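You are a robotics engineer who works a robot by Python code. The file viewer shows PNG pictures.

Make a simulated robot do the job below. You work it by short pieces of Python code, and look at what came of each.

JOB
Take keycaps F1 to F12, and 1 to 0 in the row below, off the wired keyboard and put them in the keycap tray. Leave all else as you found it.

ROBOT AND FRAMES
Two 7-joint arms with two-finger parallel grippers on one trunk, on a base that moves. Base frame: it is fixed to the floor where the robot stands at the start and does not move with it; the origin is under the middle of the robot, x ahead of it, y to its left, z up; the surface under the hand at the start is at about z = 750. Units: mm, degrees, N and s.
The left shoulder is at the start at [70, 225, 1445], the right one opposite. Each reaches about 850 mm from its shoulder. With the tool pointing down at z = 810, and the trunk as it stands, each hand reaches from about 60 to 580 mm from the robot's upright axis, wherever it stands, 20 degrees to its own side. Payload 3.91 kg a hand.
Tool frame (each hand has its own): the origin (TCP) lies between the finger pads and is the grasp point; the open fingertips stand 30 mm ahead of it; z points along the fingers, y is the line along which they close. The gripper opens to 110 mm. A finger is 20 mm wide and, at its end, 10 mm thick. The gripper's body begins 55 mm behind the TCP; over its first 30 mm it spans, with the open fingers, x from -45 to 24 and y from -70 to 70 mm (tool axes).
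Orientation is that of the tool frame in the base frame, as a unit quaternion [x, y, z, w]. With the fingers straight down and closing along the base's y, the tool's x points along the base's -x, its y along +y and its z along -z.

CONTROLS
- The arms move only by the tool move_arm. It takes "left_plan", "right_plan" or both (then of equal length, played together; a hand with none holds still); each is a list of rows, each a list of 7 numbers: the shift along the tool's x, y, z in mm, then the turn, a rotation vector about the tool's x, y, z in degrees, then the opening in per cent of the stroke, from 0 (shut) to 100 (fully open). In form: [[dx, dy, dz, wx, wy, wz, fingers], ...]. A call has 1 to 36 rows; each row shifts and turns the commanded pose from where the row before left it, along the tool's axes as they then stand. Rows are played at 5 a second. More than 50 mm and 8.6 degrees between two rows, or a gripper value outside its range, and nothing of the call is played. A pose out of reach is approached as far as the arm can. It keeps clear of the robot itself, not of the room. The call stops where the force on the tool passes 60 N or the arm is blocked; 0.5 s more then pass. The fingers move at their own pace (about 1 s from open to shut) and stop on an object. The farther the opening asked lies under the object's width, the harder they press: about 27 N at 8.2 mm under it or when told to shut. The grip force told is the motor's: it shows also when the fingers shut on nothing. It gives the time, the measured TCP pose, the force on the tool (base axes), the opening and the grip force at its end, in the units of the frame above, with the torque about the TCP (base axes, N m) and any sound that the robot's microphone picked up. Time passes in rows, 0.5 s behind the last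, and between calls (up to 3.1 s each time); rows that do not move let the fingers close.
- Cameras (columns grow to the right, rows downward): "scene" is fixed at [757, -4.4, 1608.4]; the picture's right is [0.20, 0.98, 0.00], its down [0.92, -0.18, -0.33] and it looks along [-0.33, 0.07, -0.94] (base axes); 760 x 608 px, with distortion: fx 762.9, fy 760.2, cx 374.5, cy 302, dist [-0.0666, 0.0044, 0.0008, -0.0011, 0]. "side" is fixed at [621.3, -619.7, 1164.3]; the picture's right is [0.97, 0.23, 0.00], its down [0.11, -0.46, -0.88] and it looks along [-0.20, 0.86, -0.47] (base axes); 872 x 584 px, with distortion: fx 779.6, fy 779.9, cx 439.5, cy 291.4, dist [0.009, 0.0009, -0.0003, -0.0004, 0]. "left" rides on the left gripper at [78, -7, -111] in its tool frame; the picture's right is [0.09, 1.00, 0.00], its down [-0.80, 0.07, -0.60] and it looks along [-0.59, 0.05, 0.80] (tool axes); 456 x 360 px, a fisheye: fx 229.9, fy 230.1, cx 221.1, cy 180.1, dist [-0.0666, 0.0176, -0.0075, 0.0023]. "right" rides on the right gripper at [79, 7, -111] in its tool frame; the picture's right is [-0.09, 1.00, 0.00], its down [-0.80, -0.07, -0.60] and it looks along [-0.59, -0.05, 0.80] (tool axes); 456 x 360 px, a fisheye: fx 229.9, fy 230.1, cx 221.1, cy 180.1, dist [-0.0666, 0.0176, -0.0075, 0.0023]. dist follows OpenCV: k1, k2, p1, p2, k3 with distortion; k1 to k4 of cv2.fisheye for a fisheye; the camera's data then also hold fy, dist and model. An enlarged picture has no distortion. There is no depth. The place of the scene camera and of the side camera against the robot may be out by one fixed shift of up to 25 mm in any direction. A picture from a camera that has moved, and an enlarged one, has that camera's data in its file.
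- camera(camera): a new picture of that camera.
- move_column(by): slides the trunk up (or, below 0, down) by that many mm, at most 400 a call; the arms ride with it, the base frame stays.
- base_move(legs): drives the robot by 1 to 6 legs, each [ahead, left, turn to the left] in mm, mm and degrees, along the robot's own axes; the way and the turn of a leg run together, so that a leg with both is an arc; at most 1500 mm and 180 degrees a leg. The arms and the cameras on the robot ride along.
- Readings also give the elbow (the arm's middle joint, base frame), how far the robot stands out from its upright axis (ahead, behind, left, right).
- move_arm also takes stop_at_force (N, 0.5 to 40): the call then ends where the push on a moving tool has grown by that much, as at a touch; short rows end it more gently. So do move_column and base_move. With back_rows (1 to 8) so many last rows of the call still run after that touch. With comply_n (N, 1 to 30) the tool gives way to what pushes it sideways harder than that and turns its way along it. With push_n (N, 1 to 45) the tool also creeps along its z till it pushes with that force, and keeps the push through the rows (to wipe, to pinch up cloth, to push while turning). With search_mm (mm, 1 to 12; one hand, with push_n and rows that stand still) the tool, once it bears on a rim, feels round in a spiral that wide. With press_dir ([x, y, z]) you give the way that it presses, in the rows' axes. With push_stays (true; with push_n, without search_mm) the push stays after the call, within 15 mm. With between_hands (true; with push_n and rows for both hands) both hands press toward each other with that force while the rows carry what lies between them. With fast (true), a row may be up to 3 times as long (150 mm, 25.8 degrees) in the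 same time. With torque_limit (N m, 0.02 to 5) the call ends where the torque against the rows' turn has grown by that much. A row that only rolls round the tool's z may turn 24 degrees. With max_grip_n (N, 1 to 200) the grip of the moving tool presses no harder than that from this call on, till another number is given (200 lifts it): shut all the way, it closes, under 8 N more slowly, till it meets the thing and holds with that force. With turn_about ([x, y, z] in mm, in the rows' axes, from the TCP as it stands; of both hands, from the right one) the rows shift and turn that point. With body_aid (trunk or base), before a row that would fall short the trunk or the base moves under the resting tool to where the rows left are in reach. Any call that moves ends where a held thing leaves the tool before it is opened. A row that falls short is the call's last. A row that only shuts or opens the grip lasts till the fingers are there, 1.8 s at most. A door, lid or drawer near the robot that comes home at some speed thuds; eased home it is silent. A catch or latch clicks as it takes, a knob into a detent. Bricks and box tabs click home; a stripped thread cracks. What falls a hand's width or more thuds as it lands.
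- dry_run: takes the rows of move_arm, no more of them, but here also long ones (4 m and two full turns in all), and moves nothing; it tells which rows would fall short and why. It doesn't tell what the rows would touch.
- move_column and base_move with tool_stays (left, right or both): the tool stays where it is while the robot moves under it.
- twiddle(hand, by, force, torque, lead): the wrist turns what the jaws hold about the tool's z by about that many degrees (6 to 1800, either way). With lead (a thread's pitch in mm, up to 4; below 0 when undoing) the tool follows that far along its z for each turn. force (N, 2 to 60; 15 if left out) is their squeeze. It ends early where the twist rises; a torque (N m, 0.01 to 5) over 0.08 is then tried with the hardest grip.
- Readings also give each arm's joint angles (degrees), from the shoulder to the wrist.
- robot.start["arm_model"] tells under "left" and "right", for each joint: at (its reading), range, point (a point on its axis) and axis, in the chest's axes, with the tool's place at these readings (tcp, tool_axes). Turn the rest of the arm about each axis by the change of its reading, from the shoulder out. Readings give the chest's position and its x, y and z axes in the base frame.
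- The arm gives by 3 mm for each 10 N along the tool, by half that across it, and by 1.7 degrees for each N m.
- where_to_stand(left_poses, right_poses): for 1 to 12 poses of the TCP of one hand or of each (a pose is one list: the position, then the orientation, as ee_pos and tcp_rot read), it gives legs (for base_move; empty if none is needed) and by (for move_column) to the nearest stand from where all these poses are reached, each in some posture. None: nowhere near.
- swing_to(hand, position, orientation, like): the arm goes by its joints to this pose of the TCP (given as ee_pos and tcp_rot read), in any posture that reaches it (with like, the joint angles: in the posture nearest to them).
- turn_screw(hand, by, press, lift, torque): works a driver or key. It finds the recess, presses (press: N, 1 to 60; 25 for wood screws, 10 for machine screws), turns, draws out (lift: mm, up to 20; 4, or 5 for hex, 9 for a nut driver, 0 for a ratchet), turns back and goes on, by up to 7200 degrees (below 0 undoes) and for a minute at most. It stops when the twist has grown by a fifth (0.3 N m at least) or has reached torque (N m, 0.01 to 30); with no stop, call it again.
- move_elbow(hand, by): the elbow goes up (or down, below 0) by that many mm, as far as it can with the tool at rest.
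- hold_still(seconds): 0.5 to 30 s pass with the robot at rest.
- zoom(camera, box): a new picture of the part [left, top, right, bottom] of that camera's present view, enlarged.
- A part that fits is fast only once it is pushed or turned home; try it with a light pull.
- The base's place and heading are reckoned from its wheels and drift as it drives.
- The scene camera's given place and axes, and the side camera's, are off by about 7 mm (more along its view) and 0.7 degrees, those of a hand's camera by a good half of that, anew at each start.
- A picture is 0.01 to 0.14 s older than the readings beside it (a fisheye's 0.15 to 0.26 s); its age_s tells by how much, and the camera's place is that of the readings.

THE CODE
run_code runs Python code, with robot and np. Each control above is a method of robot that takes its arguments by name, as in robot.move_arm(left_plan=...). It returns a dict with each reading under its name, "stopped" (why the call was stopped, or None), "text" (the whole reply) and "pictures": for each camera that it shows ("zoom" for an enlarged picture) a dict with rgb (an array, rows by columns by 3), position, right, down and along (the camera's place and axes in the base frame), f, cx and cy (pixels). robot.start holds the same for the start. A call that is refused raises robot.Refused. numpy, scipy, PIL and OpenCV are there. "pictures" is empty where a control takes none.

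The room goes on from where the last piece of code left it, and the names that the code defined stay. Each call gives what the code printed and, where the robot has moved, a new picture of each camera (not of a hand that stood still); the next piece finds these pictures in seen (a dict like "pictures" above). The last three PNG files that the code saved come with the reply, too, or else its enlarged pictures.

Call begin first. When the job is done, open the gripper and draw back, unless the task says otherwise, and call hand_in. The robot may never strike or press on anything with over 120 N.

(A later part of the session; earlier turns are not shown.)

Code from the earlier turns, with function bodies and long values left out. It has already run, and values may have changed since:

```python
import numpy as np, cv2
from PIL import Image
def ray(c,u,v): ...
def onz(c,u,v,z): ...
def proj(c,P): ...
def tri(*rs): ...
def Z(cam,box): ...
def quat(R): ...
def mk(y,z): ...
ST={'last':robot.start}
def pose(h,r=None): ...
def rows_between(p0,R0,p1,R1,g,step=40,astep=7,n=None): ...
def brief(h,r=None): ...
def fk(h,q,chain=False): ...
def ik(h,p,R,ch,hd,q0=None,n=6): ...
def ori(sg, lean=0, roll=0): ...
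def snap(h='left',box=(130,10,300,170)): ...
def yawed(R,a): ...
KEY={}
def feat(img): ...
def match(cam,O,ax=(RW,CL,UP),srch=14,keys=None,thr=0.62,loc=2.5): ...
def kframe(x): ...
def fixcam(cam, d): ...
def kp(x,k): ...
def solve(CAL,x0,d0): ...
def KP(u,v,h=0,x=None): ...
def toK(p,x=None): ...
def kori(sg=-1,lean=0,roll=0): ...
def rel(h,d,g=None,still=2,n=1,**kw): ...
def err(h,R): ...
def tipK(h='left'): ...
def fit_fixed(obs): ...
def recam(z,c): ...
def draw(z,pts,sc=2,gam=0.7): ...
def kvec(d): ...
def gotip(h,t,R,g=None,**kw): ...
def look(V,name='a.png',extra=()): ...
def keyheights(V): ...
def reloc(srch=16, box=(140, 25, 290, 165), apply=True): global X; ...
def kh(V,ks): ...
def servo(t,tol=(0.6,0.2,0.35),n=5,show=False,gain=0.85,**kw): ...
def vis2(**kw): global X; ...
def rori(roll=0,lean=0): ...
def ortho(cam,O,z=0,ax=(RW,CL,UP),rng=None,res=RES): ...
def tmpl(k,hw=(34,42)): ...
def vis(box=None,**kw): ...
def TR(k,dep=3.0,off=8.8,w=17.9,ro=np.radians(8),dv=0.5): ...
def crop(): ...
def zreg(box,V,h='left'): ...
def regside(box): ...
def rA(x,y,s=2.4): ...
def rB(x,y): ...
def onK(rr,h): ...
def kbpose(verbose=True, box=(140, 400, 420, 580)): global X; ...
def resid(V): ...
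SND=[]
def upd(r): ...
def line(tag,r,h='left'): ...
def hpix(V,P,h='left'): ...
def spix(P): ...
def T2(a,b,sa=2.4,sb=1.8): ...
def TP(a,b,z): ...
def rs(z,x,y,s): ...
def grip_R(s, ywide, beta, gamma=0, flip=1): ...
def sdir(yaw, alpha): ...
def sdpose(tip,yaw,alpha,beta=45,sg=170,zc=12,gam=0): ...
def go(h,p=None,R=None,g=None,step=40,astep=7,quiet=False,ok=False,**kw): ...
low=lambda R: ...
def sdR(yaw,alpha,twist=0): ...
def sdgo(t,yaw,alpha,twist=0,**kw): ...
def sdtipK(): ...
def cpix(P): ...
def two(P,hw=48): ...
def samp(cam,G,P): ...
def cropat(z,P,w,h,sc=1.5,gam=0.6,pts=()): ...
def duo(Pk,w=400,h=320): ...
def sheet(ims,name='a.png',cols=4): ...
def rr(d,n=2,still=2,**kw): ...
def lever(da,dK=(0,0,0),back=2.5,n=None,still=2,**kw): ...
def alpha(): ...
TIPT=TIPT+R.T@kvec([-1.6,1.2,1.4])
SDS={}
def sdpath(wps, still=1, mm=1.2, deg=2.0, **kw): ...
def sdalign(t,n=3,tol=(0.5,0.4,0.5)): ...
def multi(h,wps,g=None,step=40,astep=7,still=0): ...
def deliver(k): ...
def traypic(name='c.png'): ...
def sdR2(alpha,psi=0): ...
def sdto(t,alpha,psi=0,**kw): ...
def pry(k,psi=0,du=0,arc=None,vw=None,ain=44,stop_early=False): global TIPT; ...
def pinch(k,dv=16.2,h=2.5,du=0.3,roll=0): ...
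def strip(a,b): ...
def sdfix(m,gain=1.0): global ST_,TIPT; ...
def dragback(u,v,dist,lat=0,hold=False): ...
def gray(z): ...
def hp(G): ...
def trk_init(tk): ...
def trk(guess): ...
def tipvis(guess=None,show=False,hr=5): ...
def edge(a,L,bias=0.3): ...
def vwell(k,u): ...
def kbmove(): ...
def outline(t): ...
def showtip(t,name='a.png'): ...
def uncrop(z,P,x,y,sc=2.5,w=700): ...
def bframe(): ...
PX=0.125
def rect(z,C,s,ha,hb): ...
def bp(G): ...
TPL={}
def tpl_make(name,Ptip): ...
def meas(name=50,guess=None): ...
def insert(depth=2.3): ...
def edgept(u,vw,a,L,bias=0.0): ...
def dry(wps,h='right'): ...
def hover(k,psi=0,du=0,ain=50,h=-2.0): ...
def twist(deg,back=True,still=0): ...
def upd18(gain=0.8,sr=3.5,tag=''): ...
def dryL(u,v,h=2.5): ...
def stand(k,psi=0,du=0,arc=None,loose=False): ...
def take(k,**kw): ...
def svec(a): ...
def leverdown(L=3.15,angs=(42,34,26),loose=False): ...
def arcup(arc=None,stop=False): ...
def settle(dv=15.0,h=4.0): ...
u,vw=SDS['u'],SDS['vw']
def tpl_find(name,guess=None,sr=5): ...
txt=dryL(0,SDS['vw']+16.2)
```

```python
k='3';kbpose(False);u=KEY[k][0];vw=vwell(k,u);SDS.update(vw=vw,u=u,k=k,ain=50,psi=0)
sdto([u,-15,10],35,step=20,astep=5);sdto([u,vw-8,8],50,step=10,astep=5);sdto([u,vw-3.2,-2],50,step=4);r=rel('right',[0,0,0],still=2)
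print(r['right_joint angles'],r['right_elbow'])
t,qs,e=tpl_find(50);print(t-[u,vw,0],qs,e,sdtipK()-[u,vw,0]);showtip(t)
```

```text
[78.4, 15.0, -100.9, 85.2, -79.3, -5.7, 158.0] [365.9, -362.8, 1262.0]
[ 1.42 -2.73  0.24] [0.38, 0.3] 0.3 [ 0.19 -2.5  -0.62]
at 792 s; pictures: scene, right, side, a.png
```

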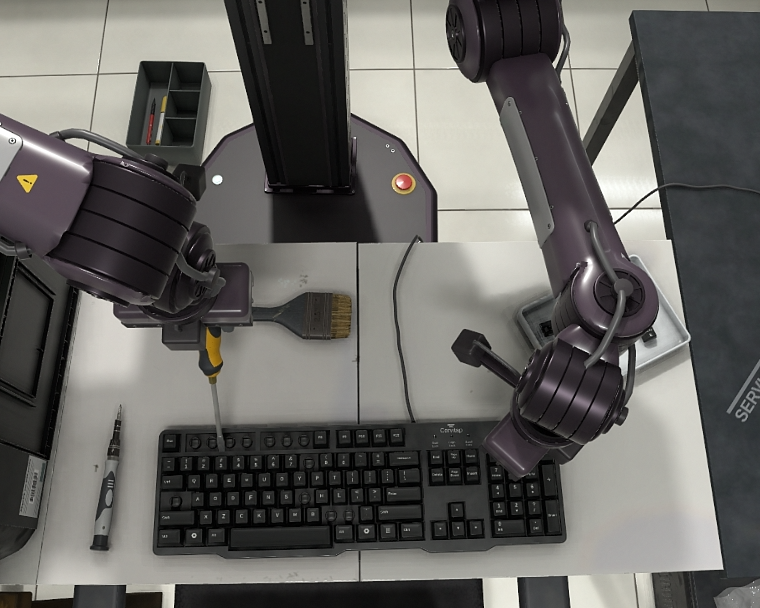

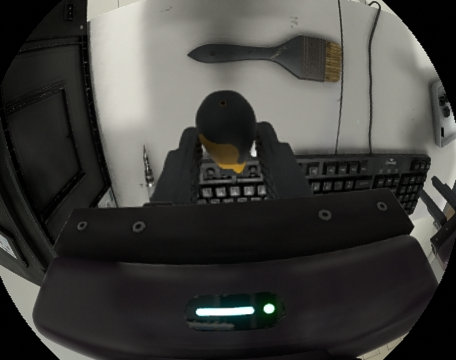

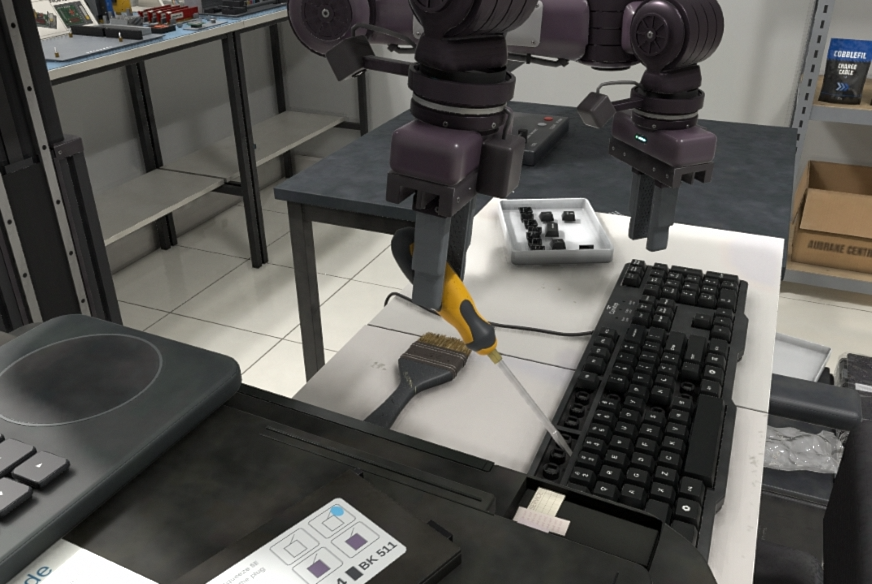

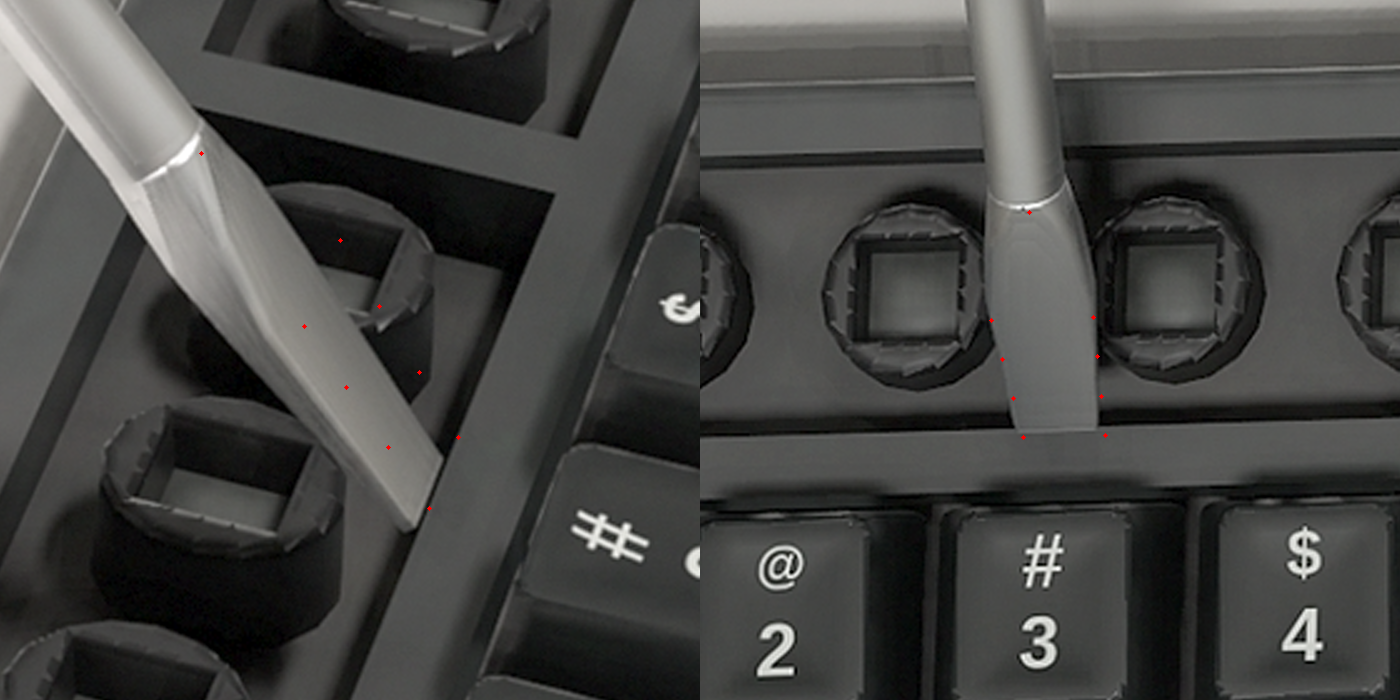

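```python
SDS['t']=np.array([u+0.7,vw-3.3,-1.0])
CALN={};ims=[]
for a_ in (50,42,34,26,18):
    if a_!=50: sdpath([(u,vw-2.5,-1.0,a_)],still=3,deg=2.7)
    m,q=tipvis(guess=SDS['t'],show=True,hr=3)
    s,y,n=bframe();Pc=KP(*SDS['t'])-s*14;zz=two(Pc);CALN[a_]=dict(z=zz,f=(s,y,n),m=m,P=KP(*SDS['t']))
    P=CALN[a_]['P'];pts=outline(m)[:2]
    ims.append(np.vstack([cropat(zz[1],P,300,300,4,0.7,pts),cropat(zz[0],P,300,300,4,0.7,pts)]))
sheet(ims,cols=5);print(ST['last']['right_joint angles'])
```

```text
tip [31.57  9.9  -1.13] model [30.97 10.63 -0.62] q 31 32 -2
tip [31.06 10.85 -1.3 ] model [30.89  9.72 -0.75] q 62 41 -5
tip [30.39  9.98 -0.5 ] model [30.53  9.84 -0.76] q 62 33 12
tip [31.16  9.18 -0.45] model [32.14 10.43 -1.6 ] q 63 29 36
tip [31.17  8.44 -0.35] model [33.81 10.06 -0.99] q 63 27 40
[64.8, 19.1, -113.1, 103.8, -60.5, -56.7, 168.1]
at 797 s; pictures: scene, right, side, a.png
```

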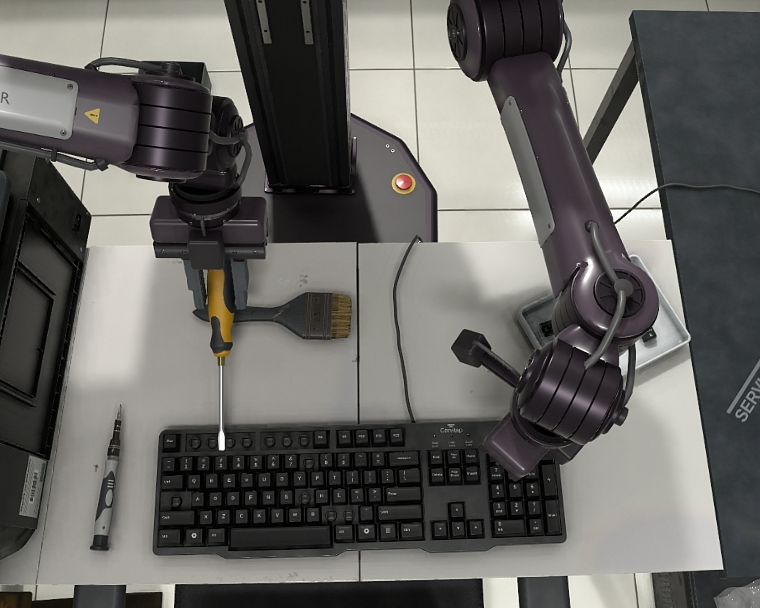

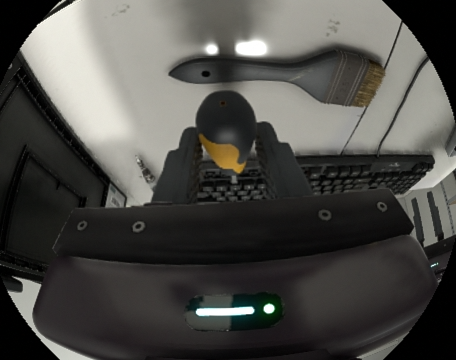

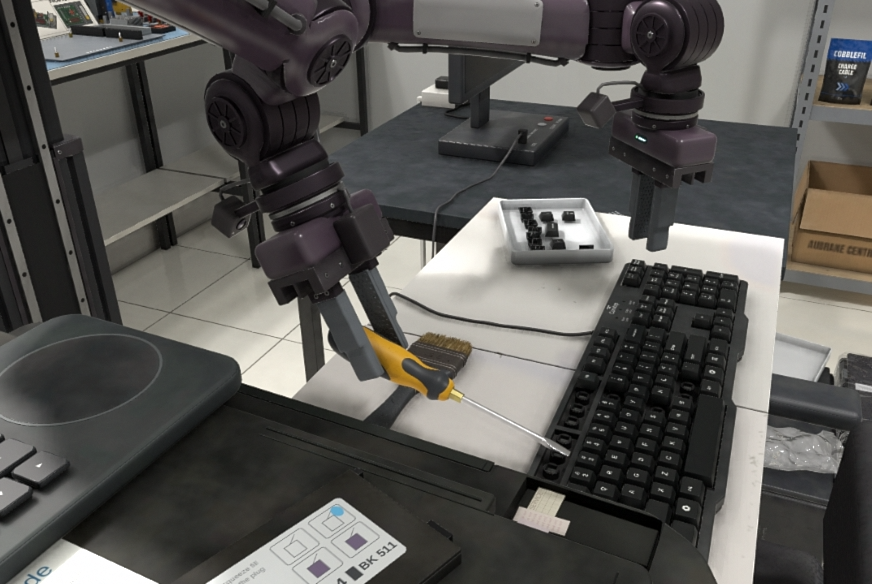

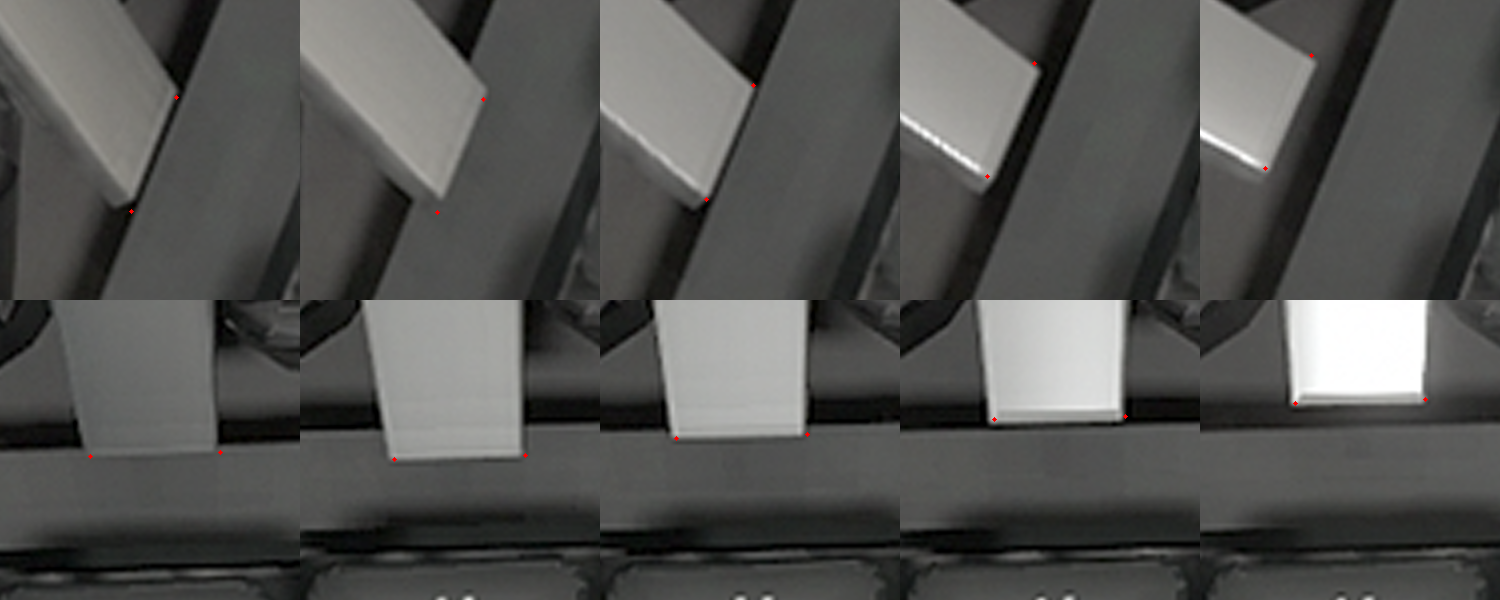

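```python
TPLF=dict(TPL);TPLN={}
man={50:((155.5,146.5),(152.5,154)),42:((165,145),(156.5,157.5)),34:((131,141),(139,136)),26:((113.5,124.5),(157,119.5)),18:((91,115.5),(158,102.5))}
for a_,(sd_,sc_) in man.items():
    c=CALN[a_];za,zb=c['z'];P=c['P'];s=c['f'][0]
    Pt,e=tri(ray(zb,*uncrop(zb,P,*sd_,sc=4,w=300)),ray(za,*uncrop(za,P,*sc_,sc=4,w=300)));print(a_,toK(Pt),c['m'],e)
    C=Pt-s*17;T=[]
    for z in (za,zb):
        G,b=rect(z,C,s,12,8);H=bp(G);ca,cb=G.shape[0]//2,G.shape[1]//2;ha,hb=int(7.5/PX),int(4.2/PX)
        T.append(H[ca-ha:ca+ha+1,cb-hb:cb+hb+1].copy())
    TPLN[a_]=T;c['Pt']=Pt
TPL=TPLN;FF=0.45
hover('3');ims=[insert()]
if SDS['ok']:
    ims.append(leverdown())
    if SDS['pops']: ims+=arcup(stop=True)
sheet(ims,cols=4)
```

```text
50 [31.48  9.97 -0.76] [31.57  9.9  -1.13] [0.01, 0.01]
42 [30.96 10.98 -0.77] [31.06 10.85 -1.3 ] [0.02, 0.02]
34 [30.25 10.05 -0.34] [30.39  9.98 -0.5 ] [0.01, 0.01]
26 [30.98  9.33 -0.47] [31.16  9.18 -0.45] [0.02, 0.02]
18 [31.02  8.57 -0.35] [31.17  8.44 -0.35] [0.03, 0.03]
3 hover [-0.37 -5.26 -3.06] off model [-2.33  0.16  0.03] [0.86, 0.91]
  aim [ 0.  -1.3 -5.8] true [-0.1  -1.31 -6.68] [0.83, 0.86] kb [0. 0.]
  aim [ 0.   0.7 -7.7] true [ 0.45  0.67 -7.06] [0.82, 0.8] kb [0. 0.]
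  aim [ 0.   2.6 -9.7] true [-1.46  2.82 -9.68] [0.81, 0.72] kb [-0. -0.]
  a 42 true [-0.84  2.97 -9.33] ds 0.13 dn 0.45 [0.89, 0.75] 0.01 kb [-0.    0.01] 
   >> 809.4 heard: pop
  twisted 8
  a 34 true [-0.28  3.3  -7.97] ds -0.21 dn 1.30 [0.94, 0.83] 0.03 kb [-0.01  0.28] 
  pops 1 kb [-0.01  0.29]
  lift kb [ 0.01 -0.01] aim [ 0.   4.4 -4.6] true [-1.03  5.48 -4.88] [0.93, 0.85] 0.0 
   aim [ 0.   5.  -3.4] true [ 0.64  3.63 -2.77] [0.95, 0.88] 0.02 
  kb [ 0. -0.] aim [ 0.   5.7 -2. ] true [-0.29  6.03 -2.77] [0.95, 0.87] 0.09
at 814 s; pictures: scene, right, side, a.png
```

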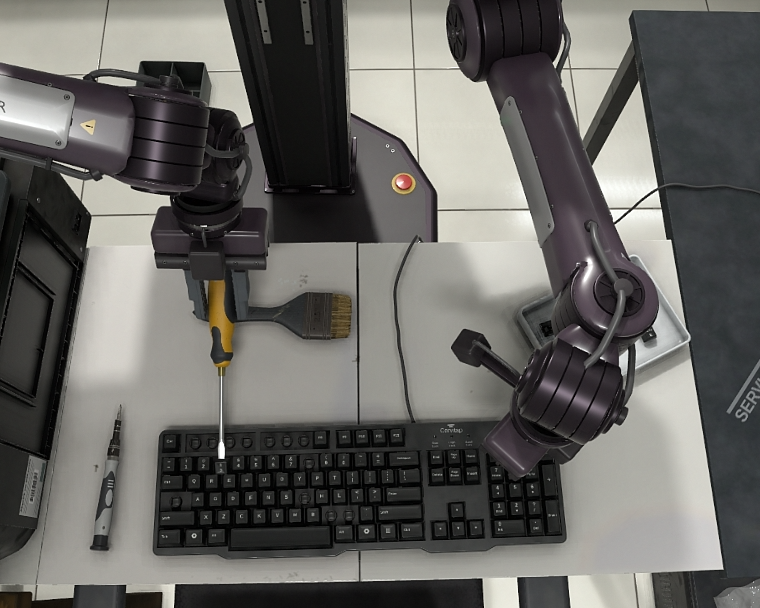

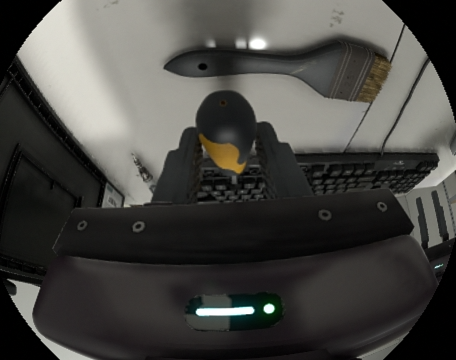

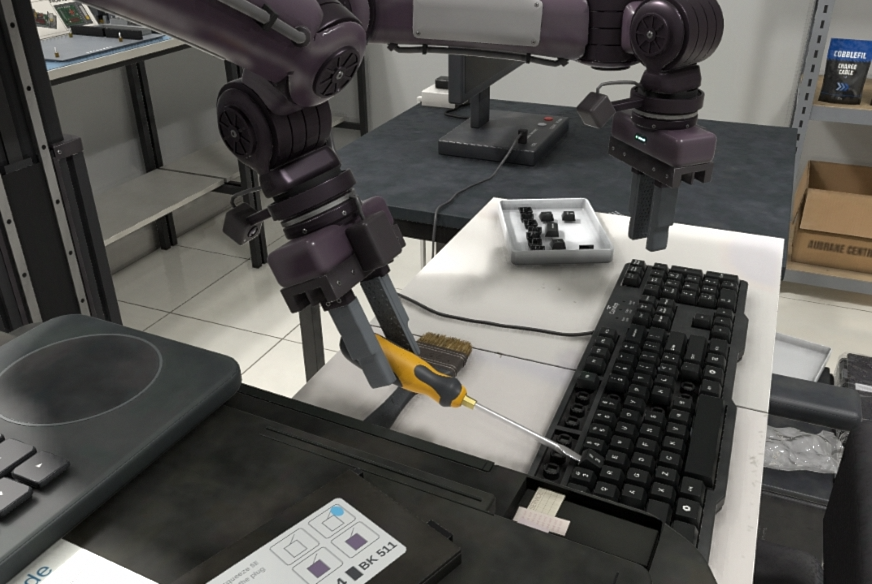

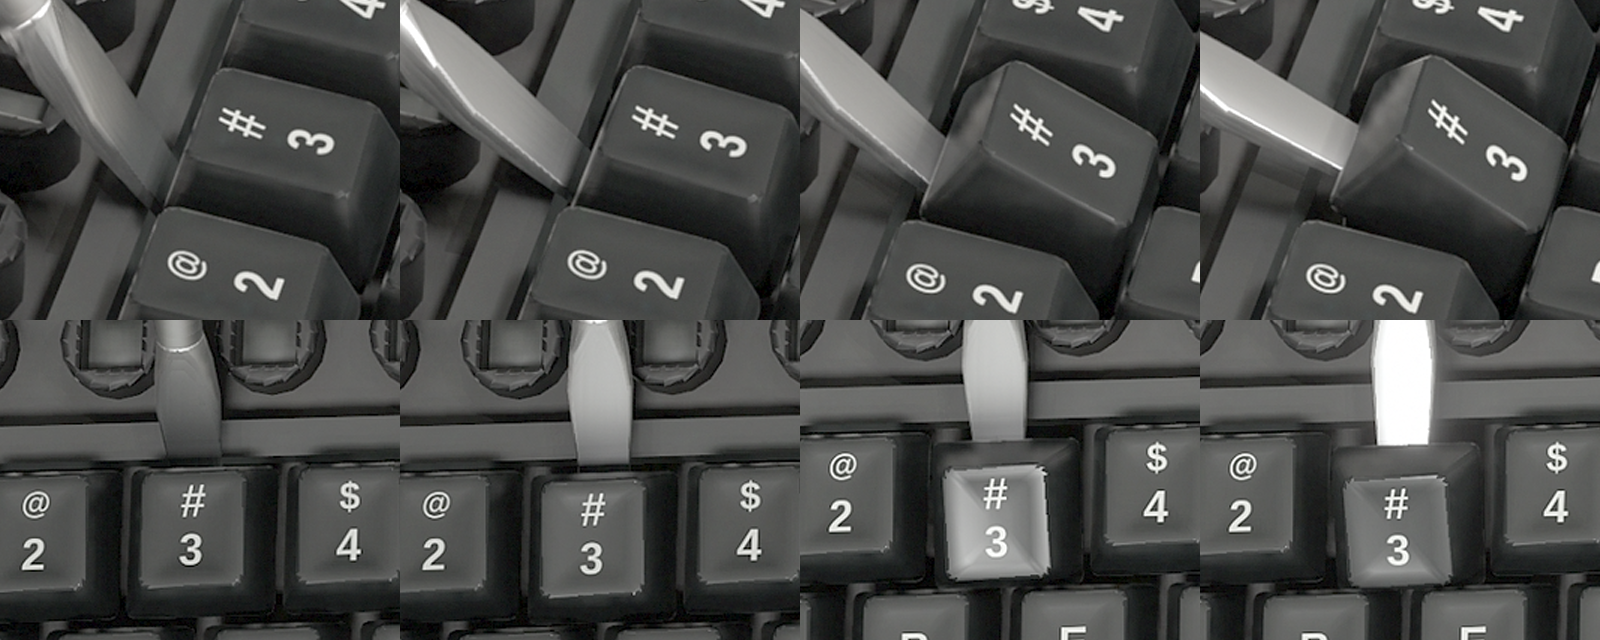

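```python
ims=[];n0=len(SND)
for a_,b_ in [(7.5,0),(9.0,2.2),(10.3,4.5),(11.4,6.7)]:
    sdpath([(u,vw+a_,b_,18)],still=2,mm=0.9);d=kbmove();upd18(0.6,tag='kb %s F %s'%(np.round(d,2),ST['last']['right_mean force']));ims.append(duo([u,vw+12,1]))
    if np.abs(d).max()>0.5 or len(SND)>n0: break
sheet(ims,cols=4)
```

```text
kb [-0.  0.] F [-0.06, -0.27, -0.41] aim [0.  7.5 0. ] true [0.73 7.64 0.13] [0.97, 0.88] 0.04 
  kb [-0.  0.] F [-0.18, -0.29, -0.13] aim [0.  9.  2.2] true [-0.15  9.21  2.07] [0.96, 0.9] 0.03 
  kb [ 0. -0.] F [-0.23, -0.11, -0.76] aim [ 0.  10.3  4.5] true [-0.02 10.05  3.7 ] [0.96, 0.9] 0.02 
  kb [-0. -0.] F [0.21, 0.29, -0.88] aim [ 0.  11.4  6.7] true [ 0.32 10.97  6.38] [0.96, 0.89] 0.02
at 819 s; pictures: scene, right, side, a.png
```

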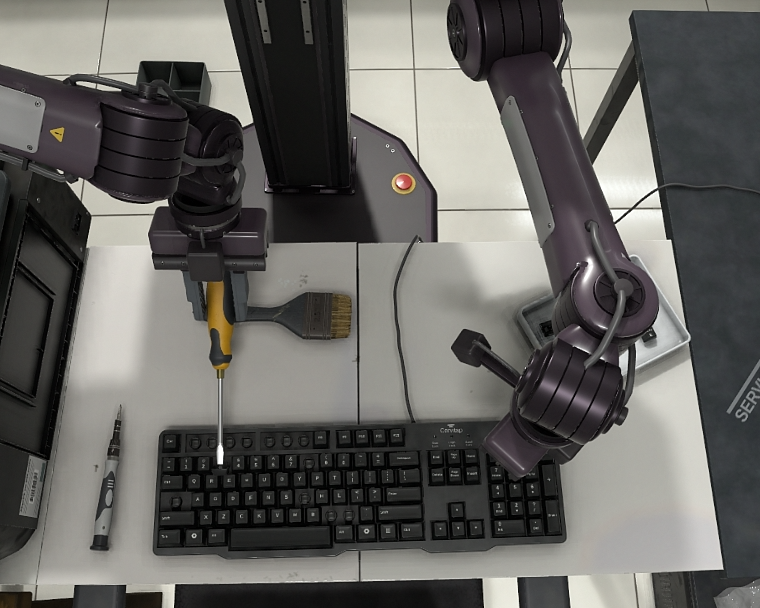

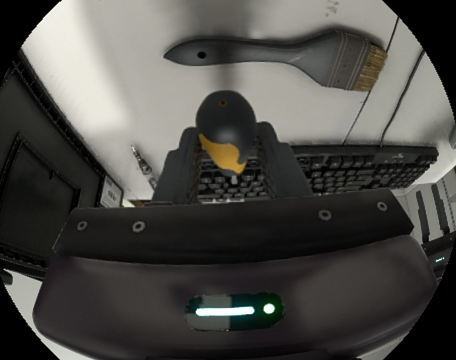

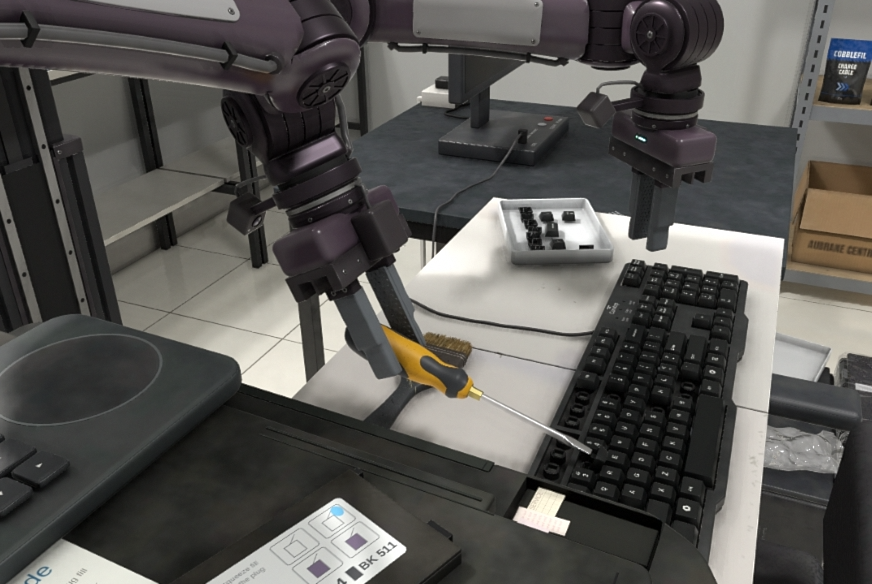

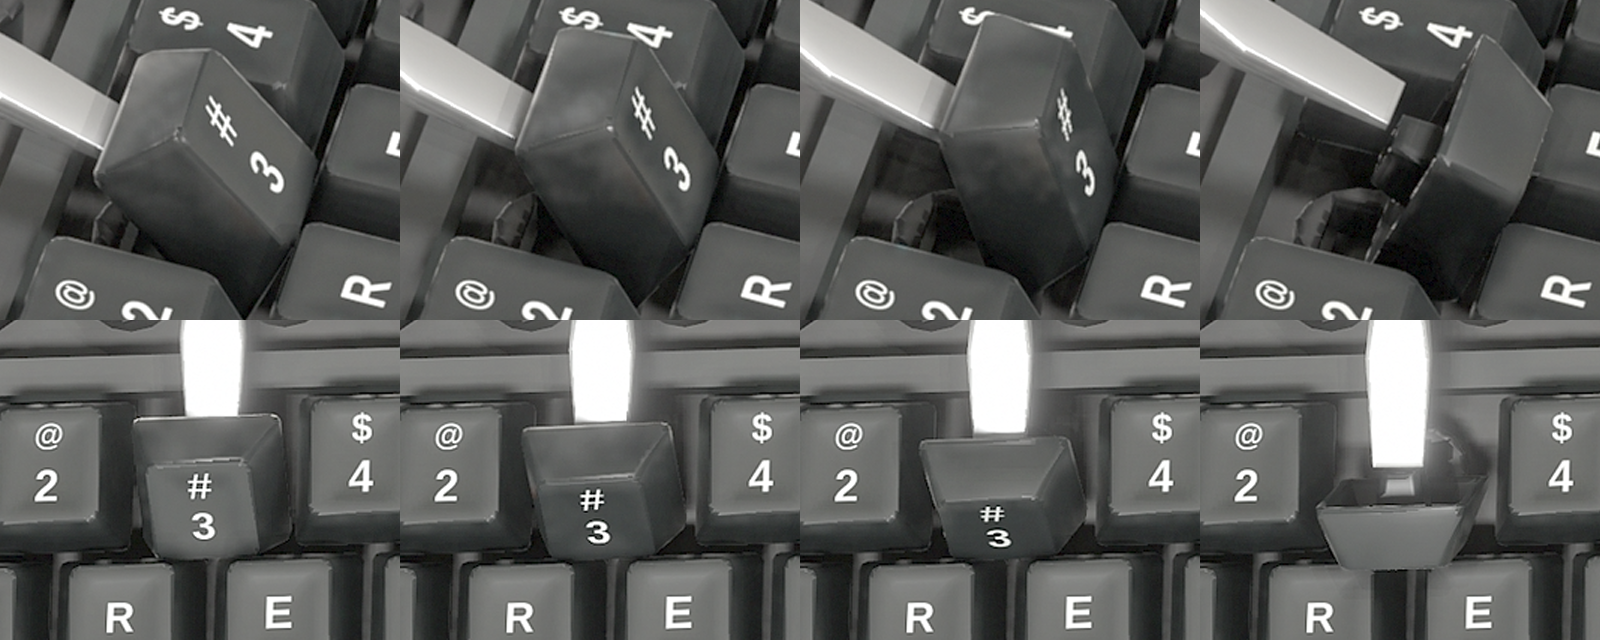

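```python
P=KP(u,vw+12,1);za,zb=two(P)
def unc(z,P,x,y,sc=1.5,w=400,h=320):
    c=proj(z,P)[0];return ((x-w//2+int(c[0]*sc)+.5)/sc-.5,(y-h//2+int(c[1]*sc)+.5)/sc-.5)
for sd_,sc_ in (((237,157),(117,187)),((283,35),(270,191))):
    Pt,e=tri(ray(zb,*unc(zb,P,*sd_)),ray(za,*unc(za,P,*sc_)));print(toK(Pt)-[u,vw,0],e)
print(dryL(u,vw+16))
Image.fromarray(np.hstack([cropat(zb,P,700,700,3,0.55),cropat(za,P,700,700,3,0.55)])).save('a.png')
```

```text
[-8.29 15.98  9.21] [0.14, 0.14]
[ 9.66 16.43  8.08] [0.31, 0.31]
every row is in reach
at 819 s; pictures: scene, side, a.png
```

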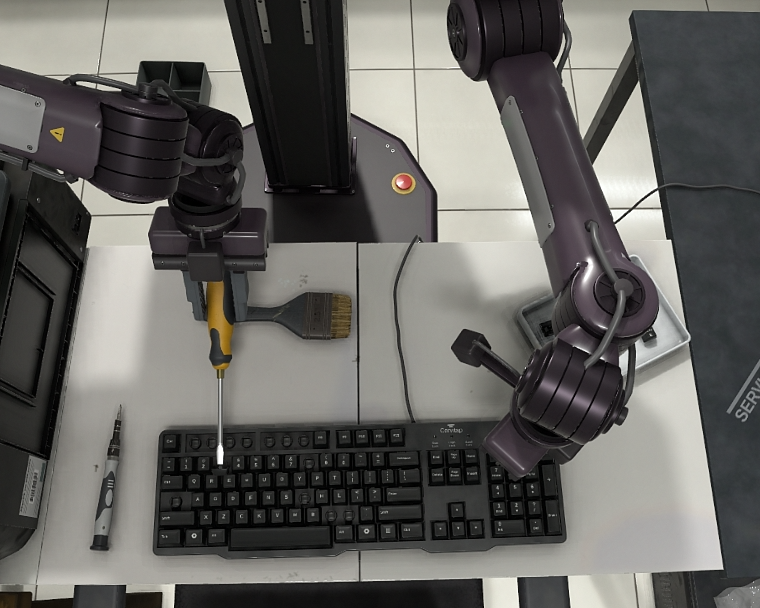

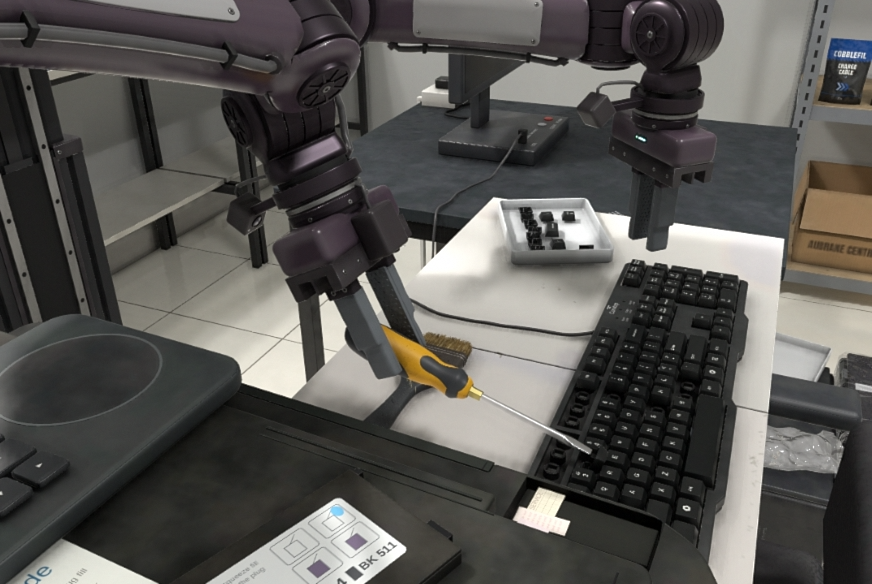

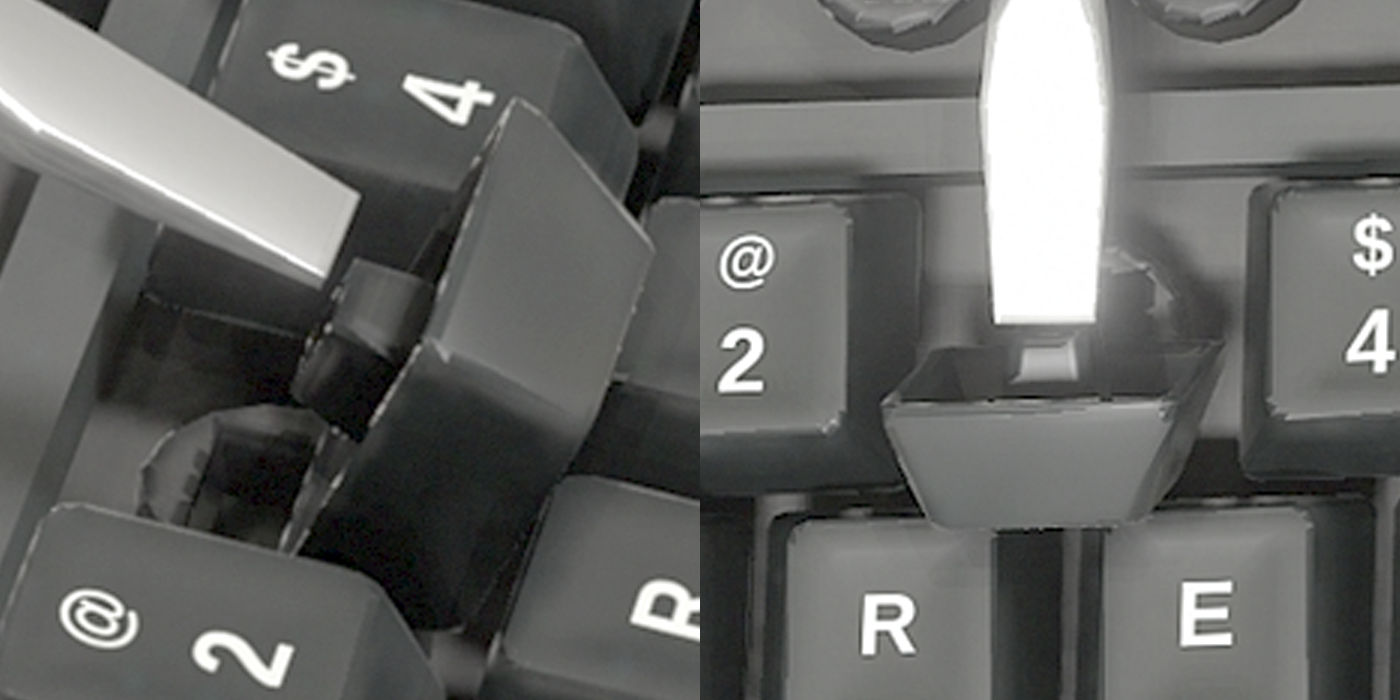

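```python
take('3',dv=15.0,h=2.5,du=0.5);traypic('c.png');kbpose()
```

```text
3 tip [31.03 28.38  2.25] w 17.5 3.4
delivered 3 slot (98, 88) n 9
kb 46 [0.02 0.03 0.  ] 0.19 off start [-3.57  7.3 ] [ -3.95 -10.11]
at 844 s; pictures: scene, right, side, b.png, c.png
```

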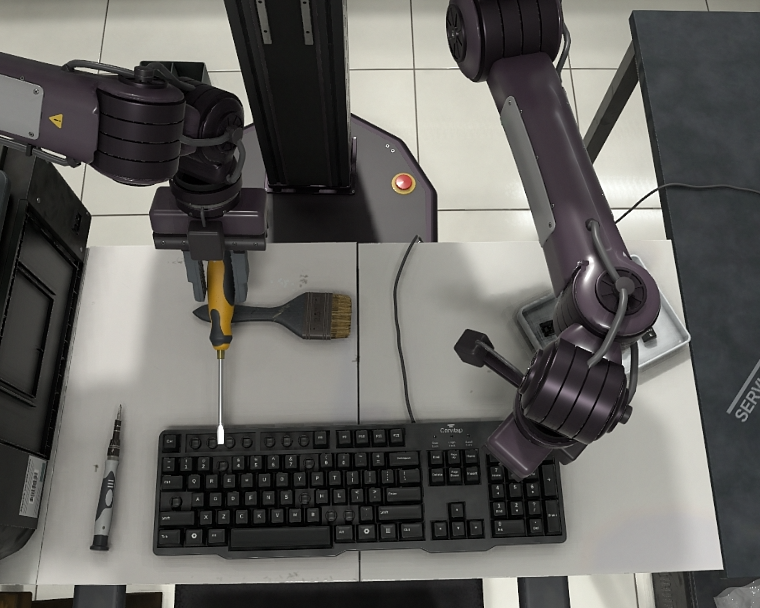

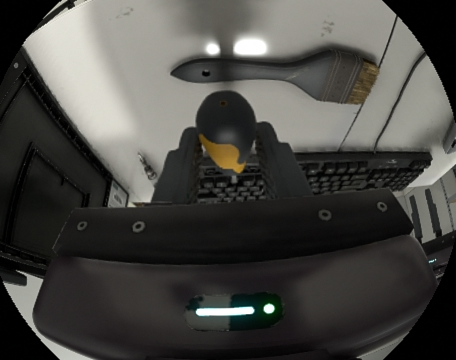

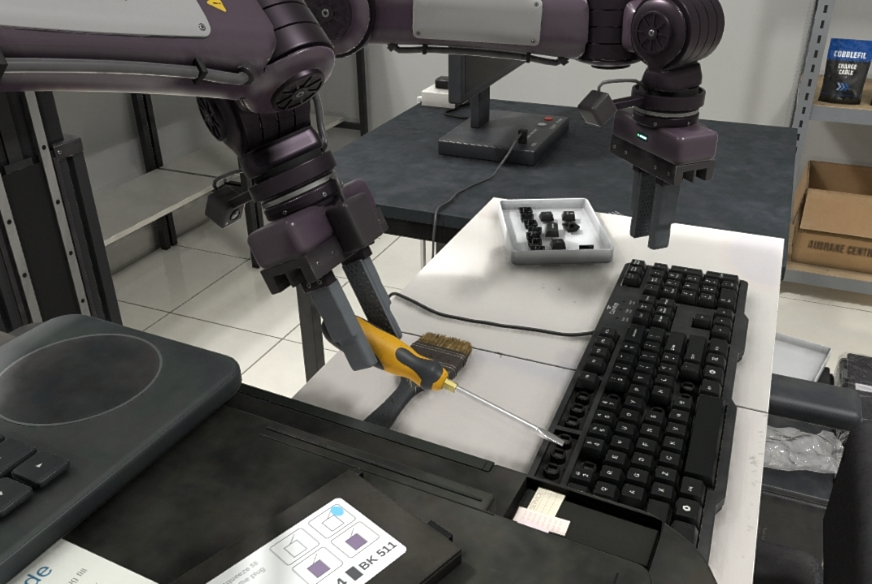

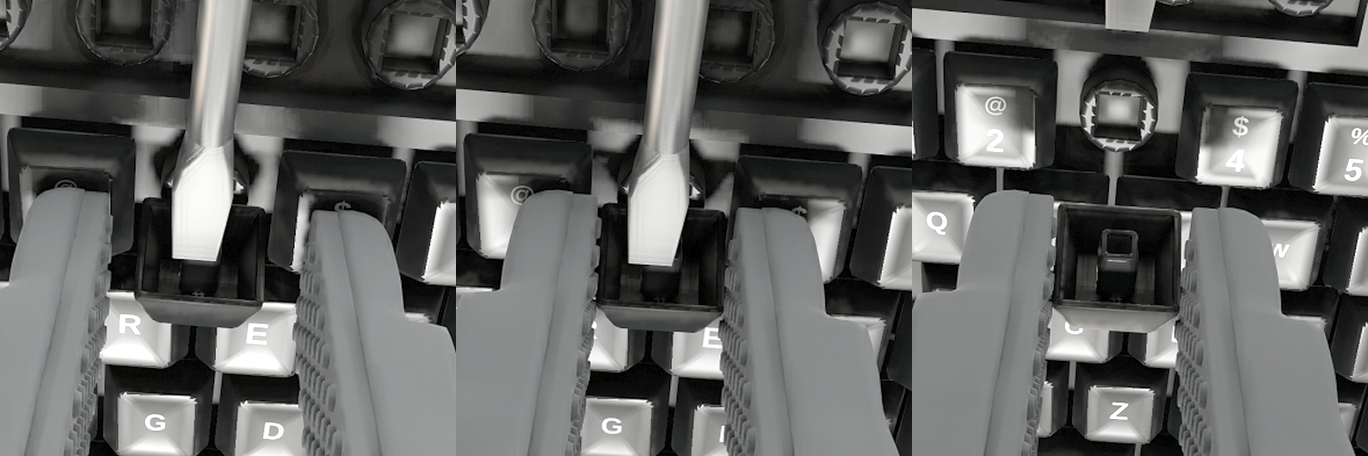

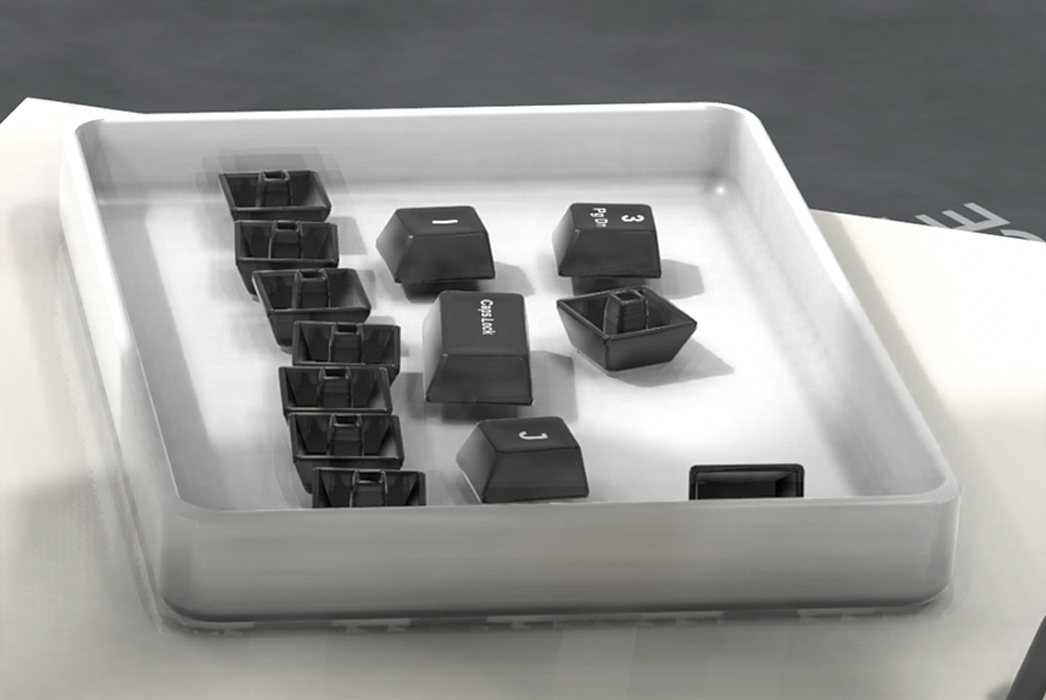

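```python
ARCN=[(4.0,-4.2),(5.0,-2.5),(7.5,0),(9.0,2.2),(10.3,4.2),(11.2,5.2),(11.8,6.2)]
print(stand('2',arc=ARCN));print(ST['last']['right_joint angles']);print(dryL(SDS['u'],SDS['vw']+15))
```

```text
2 hover [-1.19 -2.61 -3.03] off model [ 0.69 -1.29 -0.7 ] [0.84, 0.9]
  aim [ 0.  -1.3 -5.8] true [-0.05 -0.91 -7.09] [0.8, 0.81] kb [0. 0.]
  aim [ 0.   0.7 -7.7] true [ 0.71  0.14 -6.91] [0.81, 0.78] kb [-0. -0.]
  aim [ 0.   2.6 -9.7] true [-0.46  2.84 -9.77] [0.8, 0.72] kb [-0.  0.]
  a 42 true [-0.58  2.36 -8.74] ds -0.71 dn 0.48 [0.89, 0.75] 0.06 kb [ 0. -0.] 
   >> 857.0 heard: pop
  twisted 8
  a 34 true [-0.61  4.1  -8.47] ds 0.73 dn 1.33 [0.92, 0.8] 0.04 kb [-0.01  0.06] 
  pops 1 kb [-0.01  0.06]
  lift kb [ 0.01 -0.02] aim [ 0.   4.4 -4.6] true [ 0.04  4.46 -3.75] [0.92, 0.85] 0.05 
   aim [ 0.   5.  -3.4] true [-0.53  5.31 -3.77] [0.95, 0.87] 0.02 
  kb [-0. -0.] aim [ 0.   5.7 -2. ] true [ 0.36  5.71 -1.97] [0.96, 0.88] 0.0 
   aim [ 0.  10.3  4.2] true [0.75 9.97 3.47] [0.96, 0.89] 0.01 
  arc kb [ 0. -0.]
   aim [ 0.  11.8  6.2] true [-0.06 11.67  6.29] [0.96, 0.9] 0.02 
True
[57.8, 28.3, -103.2, 105.7, -55.9, -60.4, 152.3]
every row is in reach
at 865 s; pictures: scene, right, side, a.png
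```

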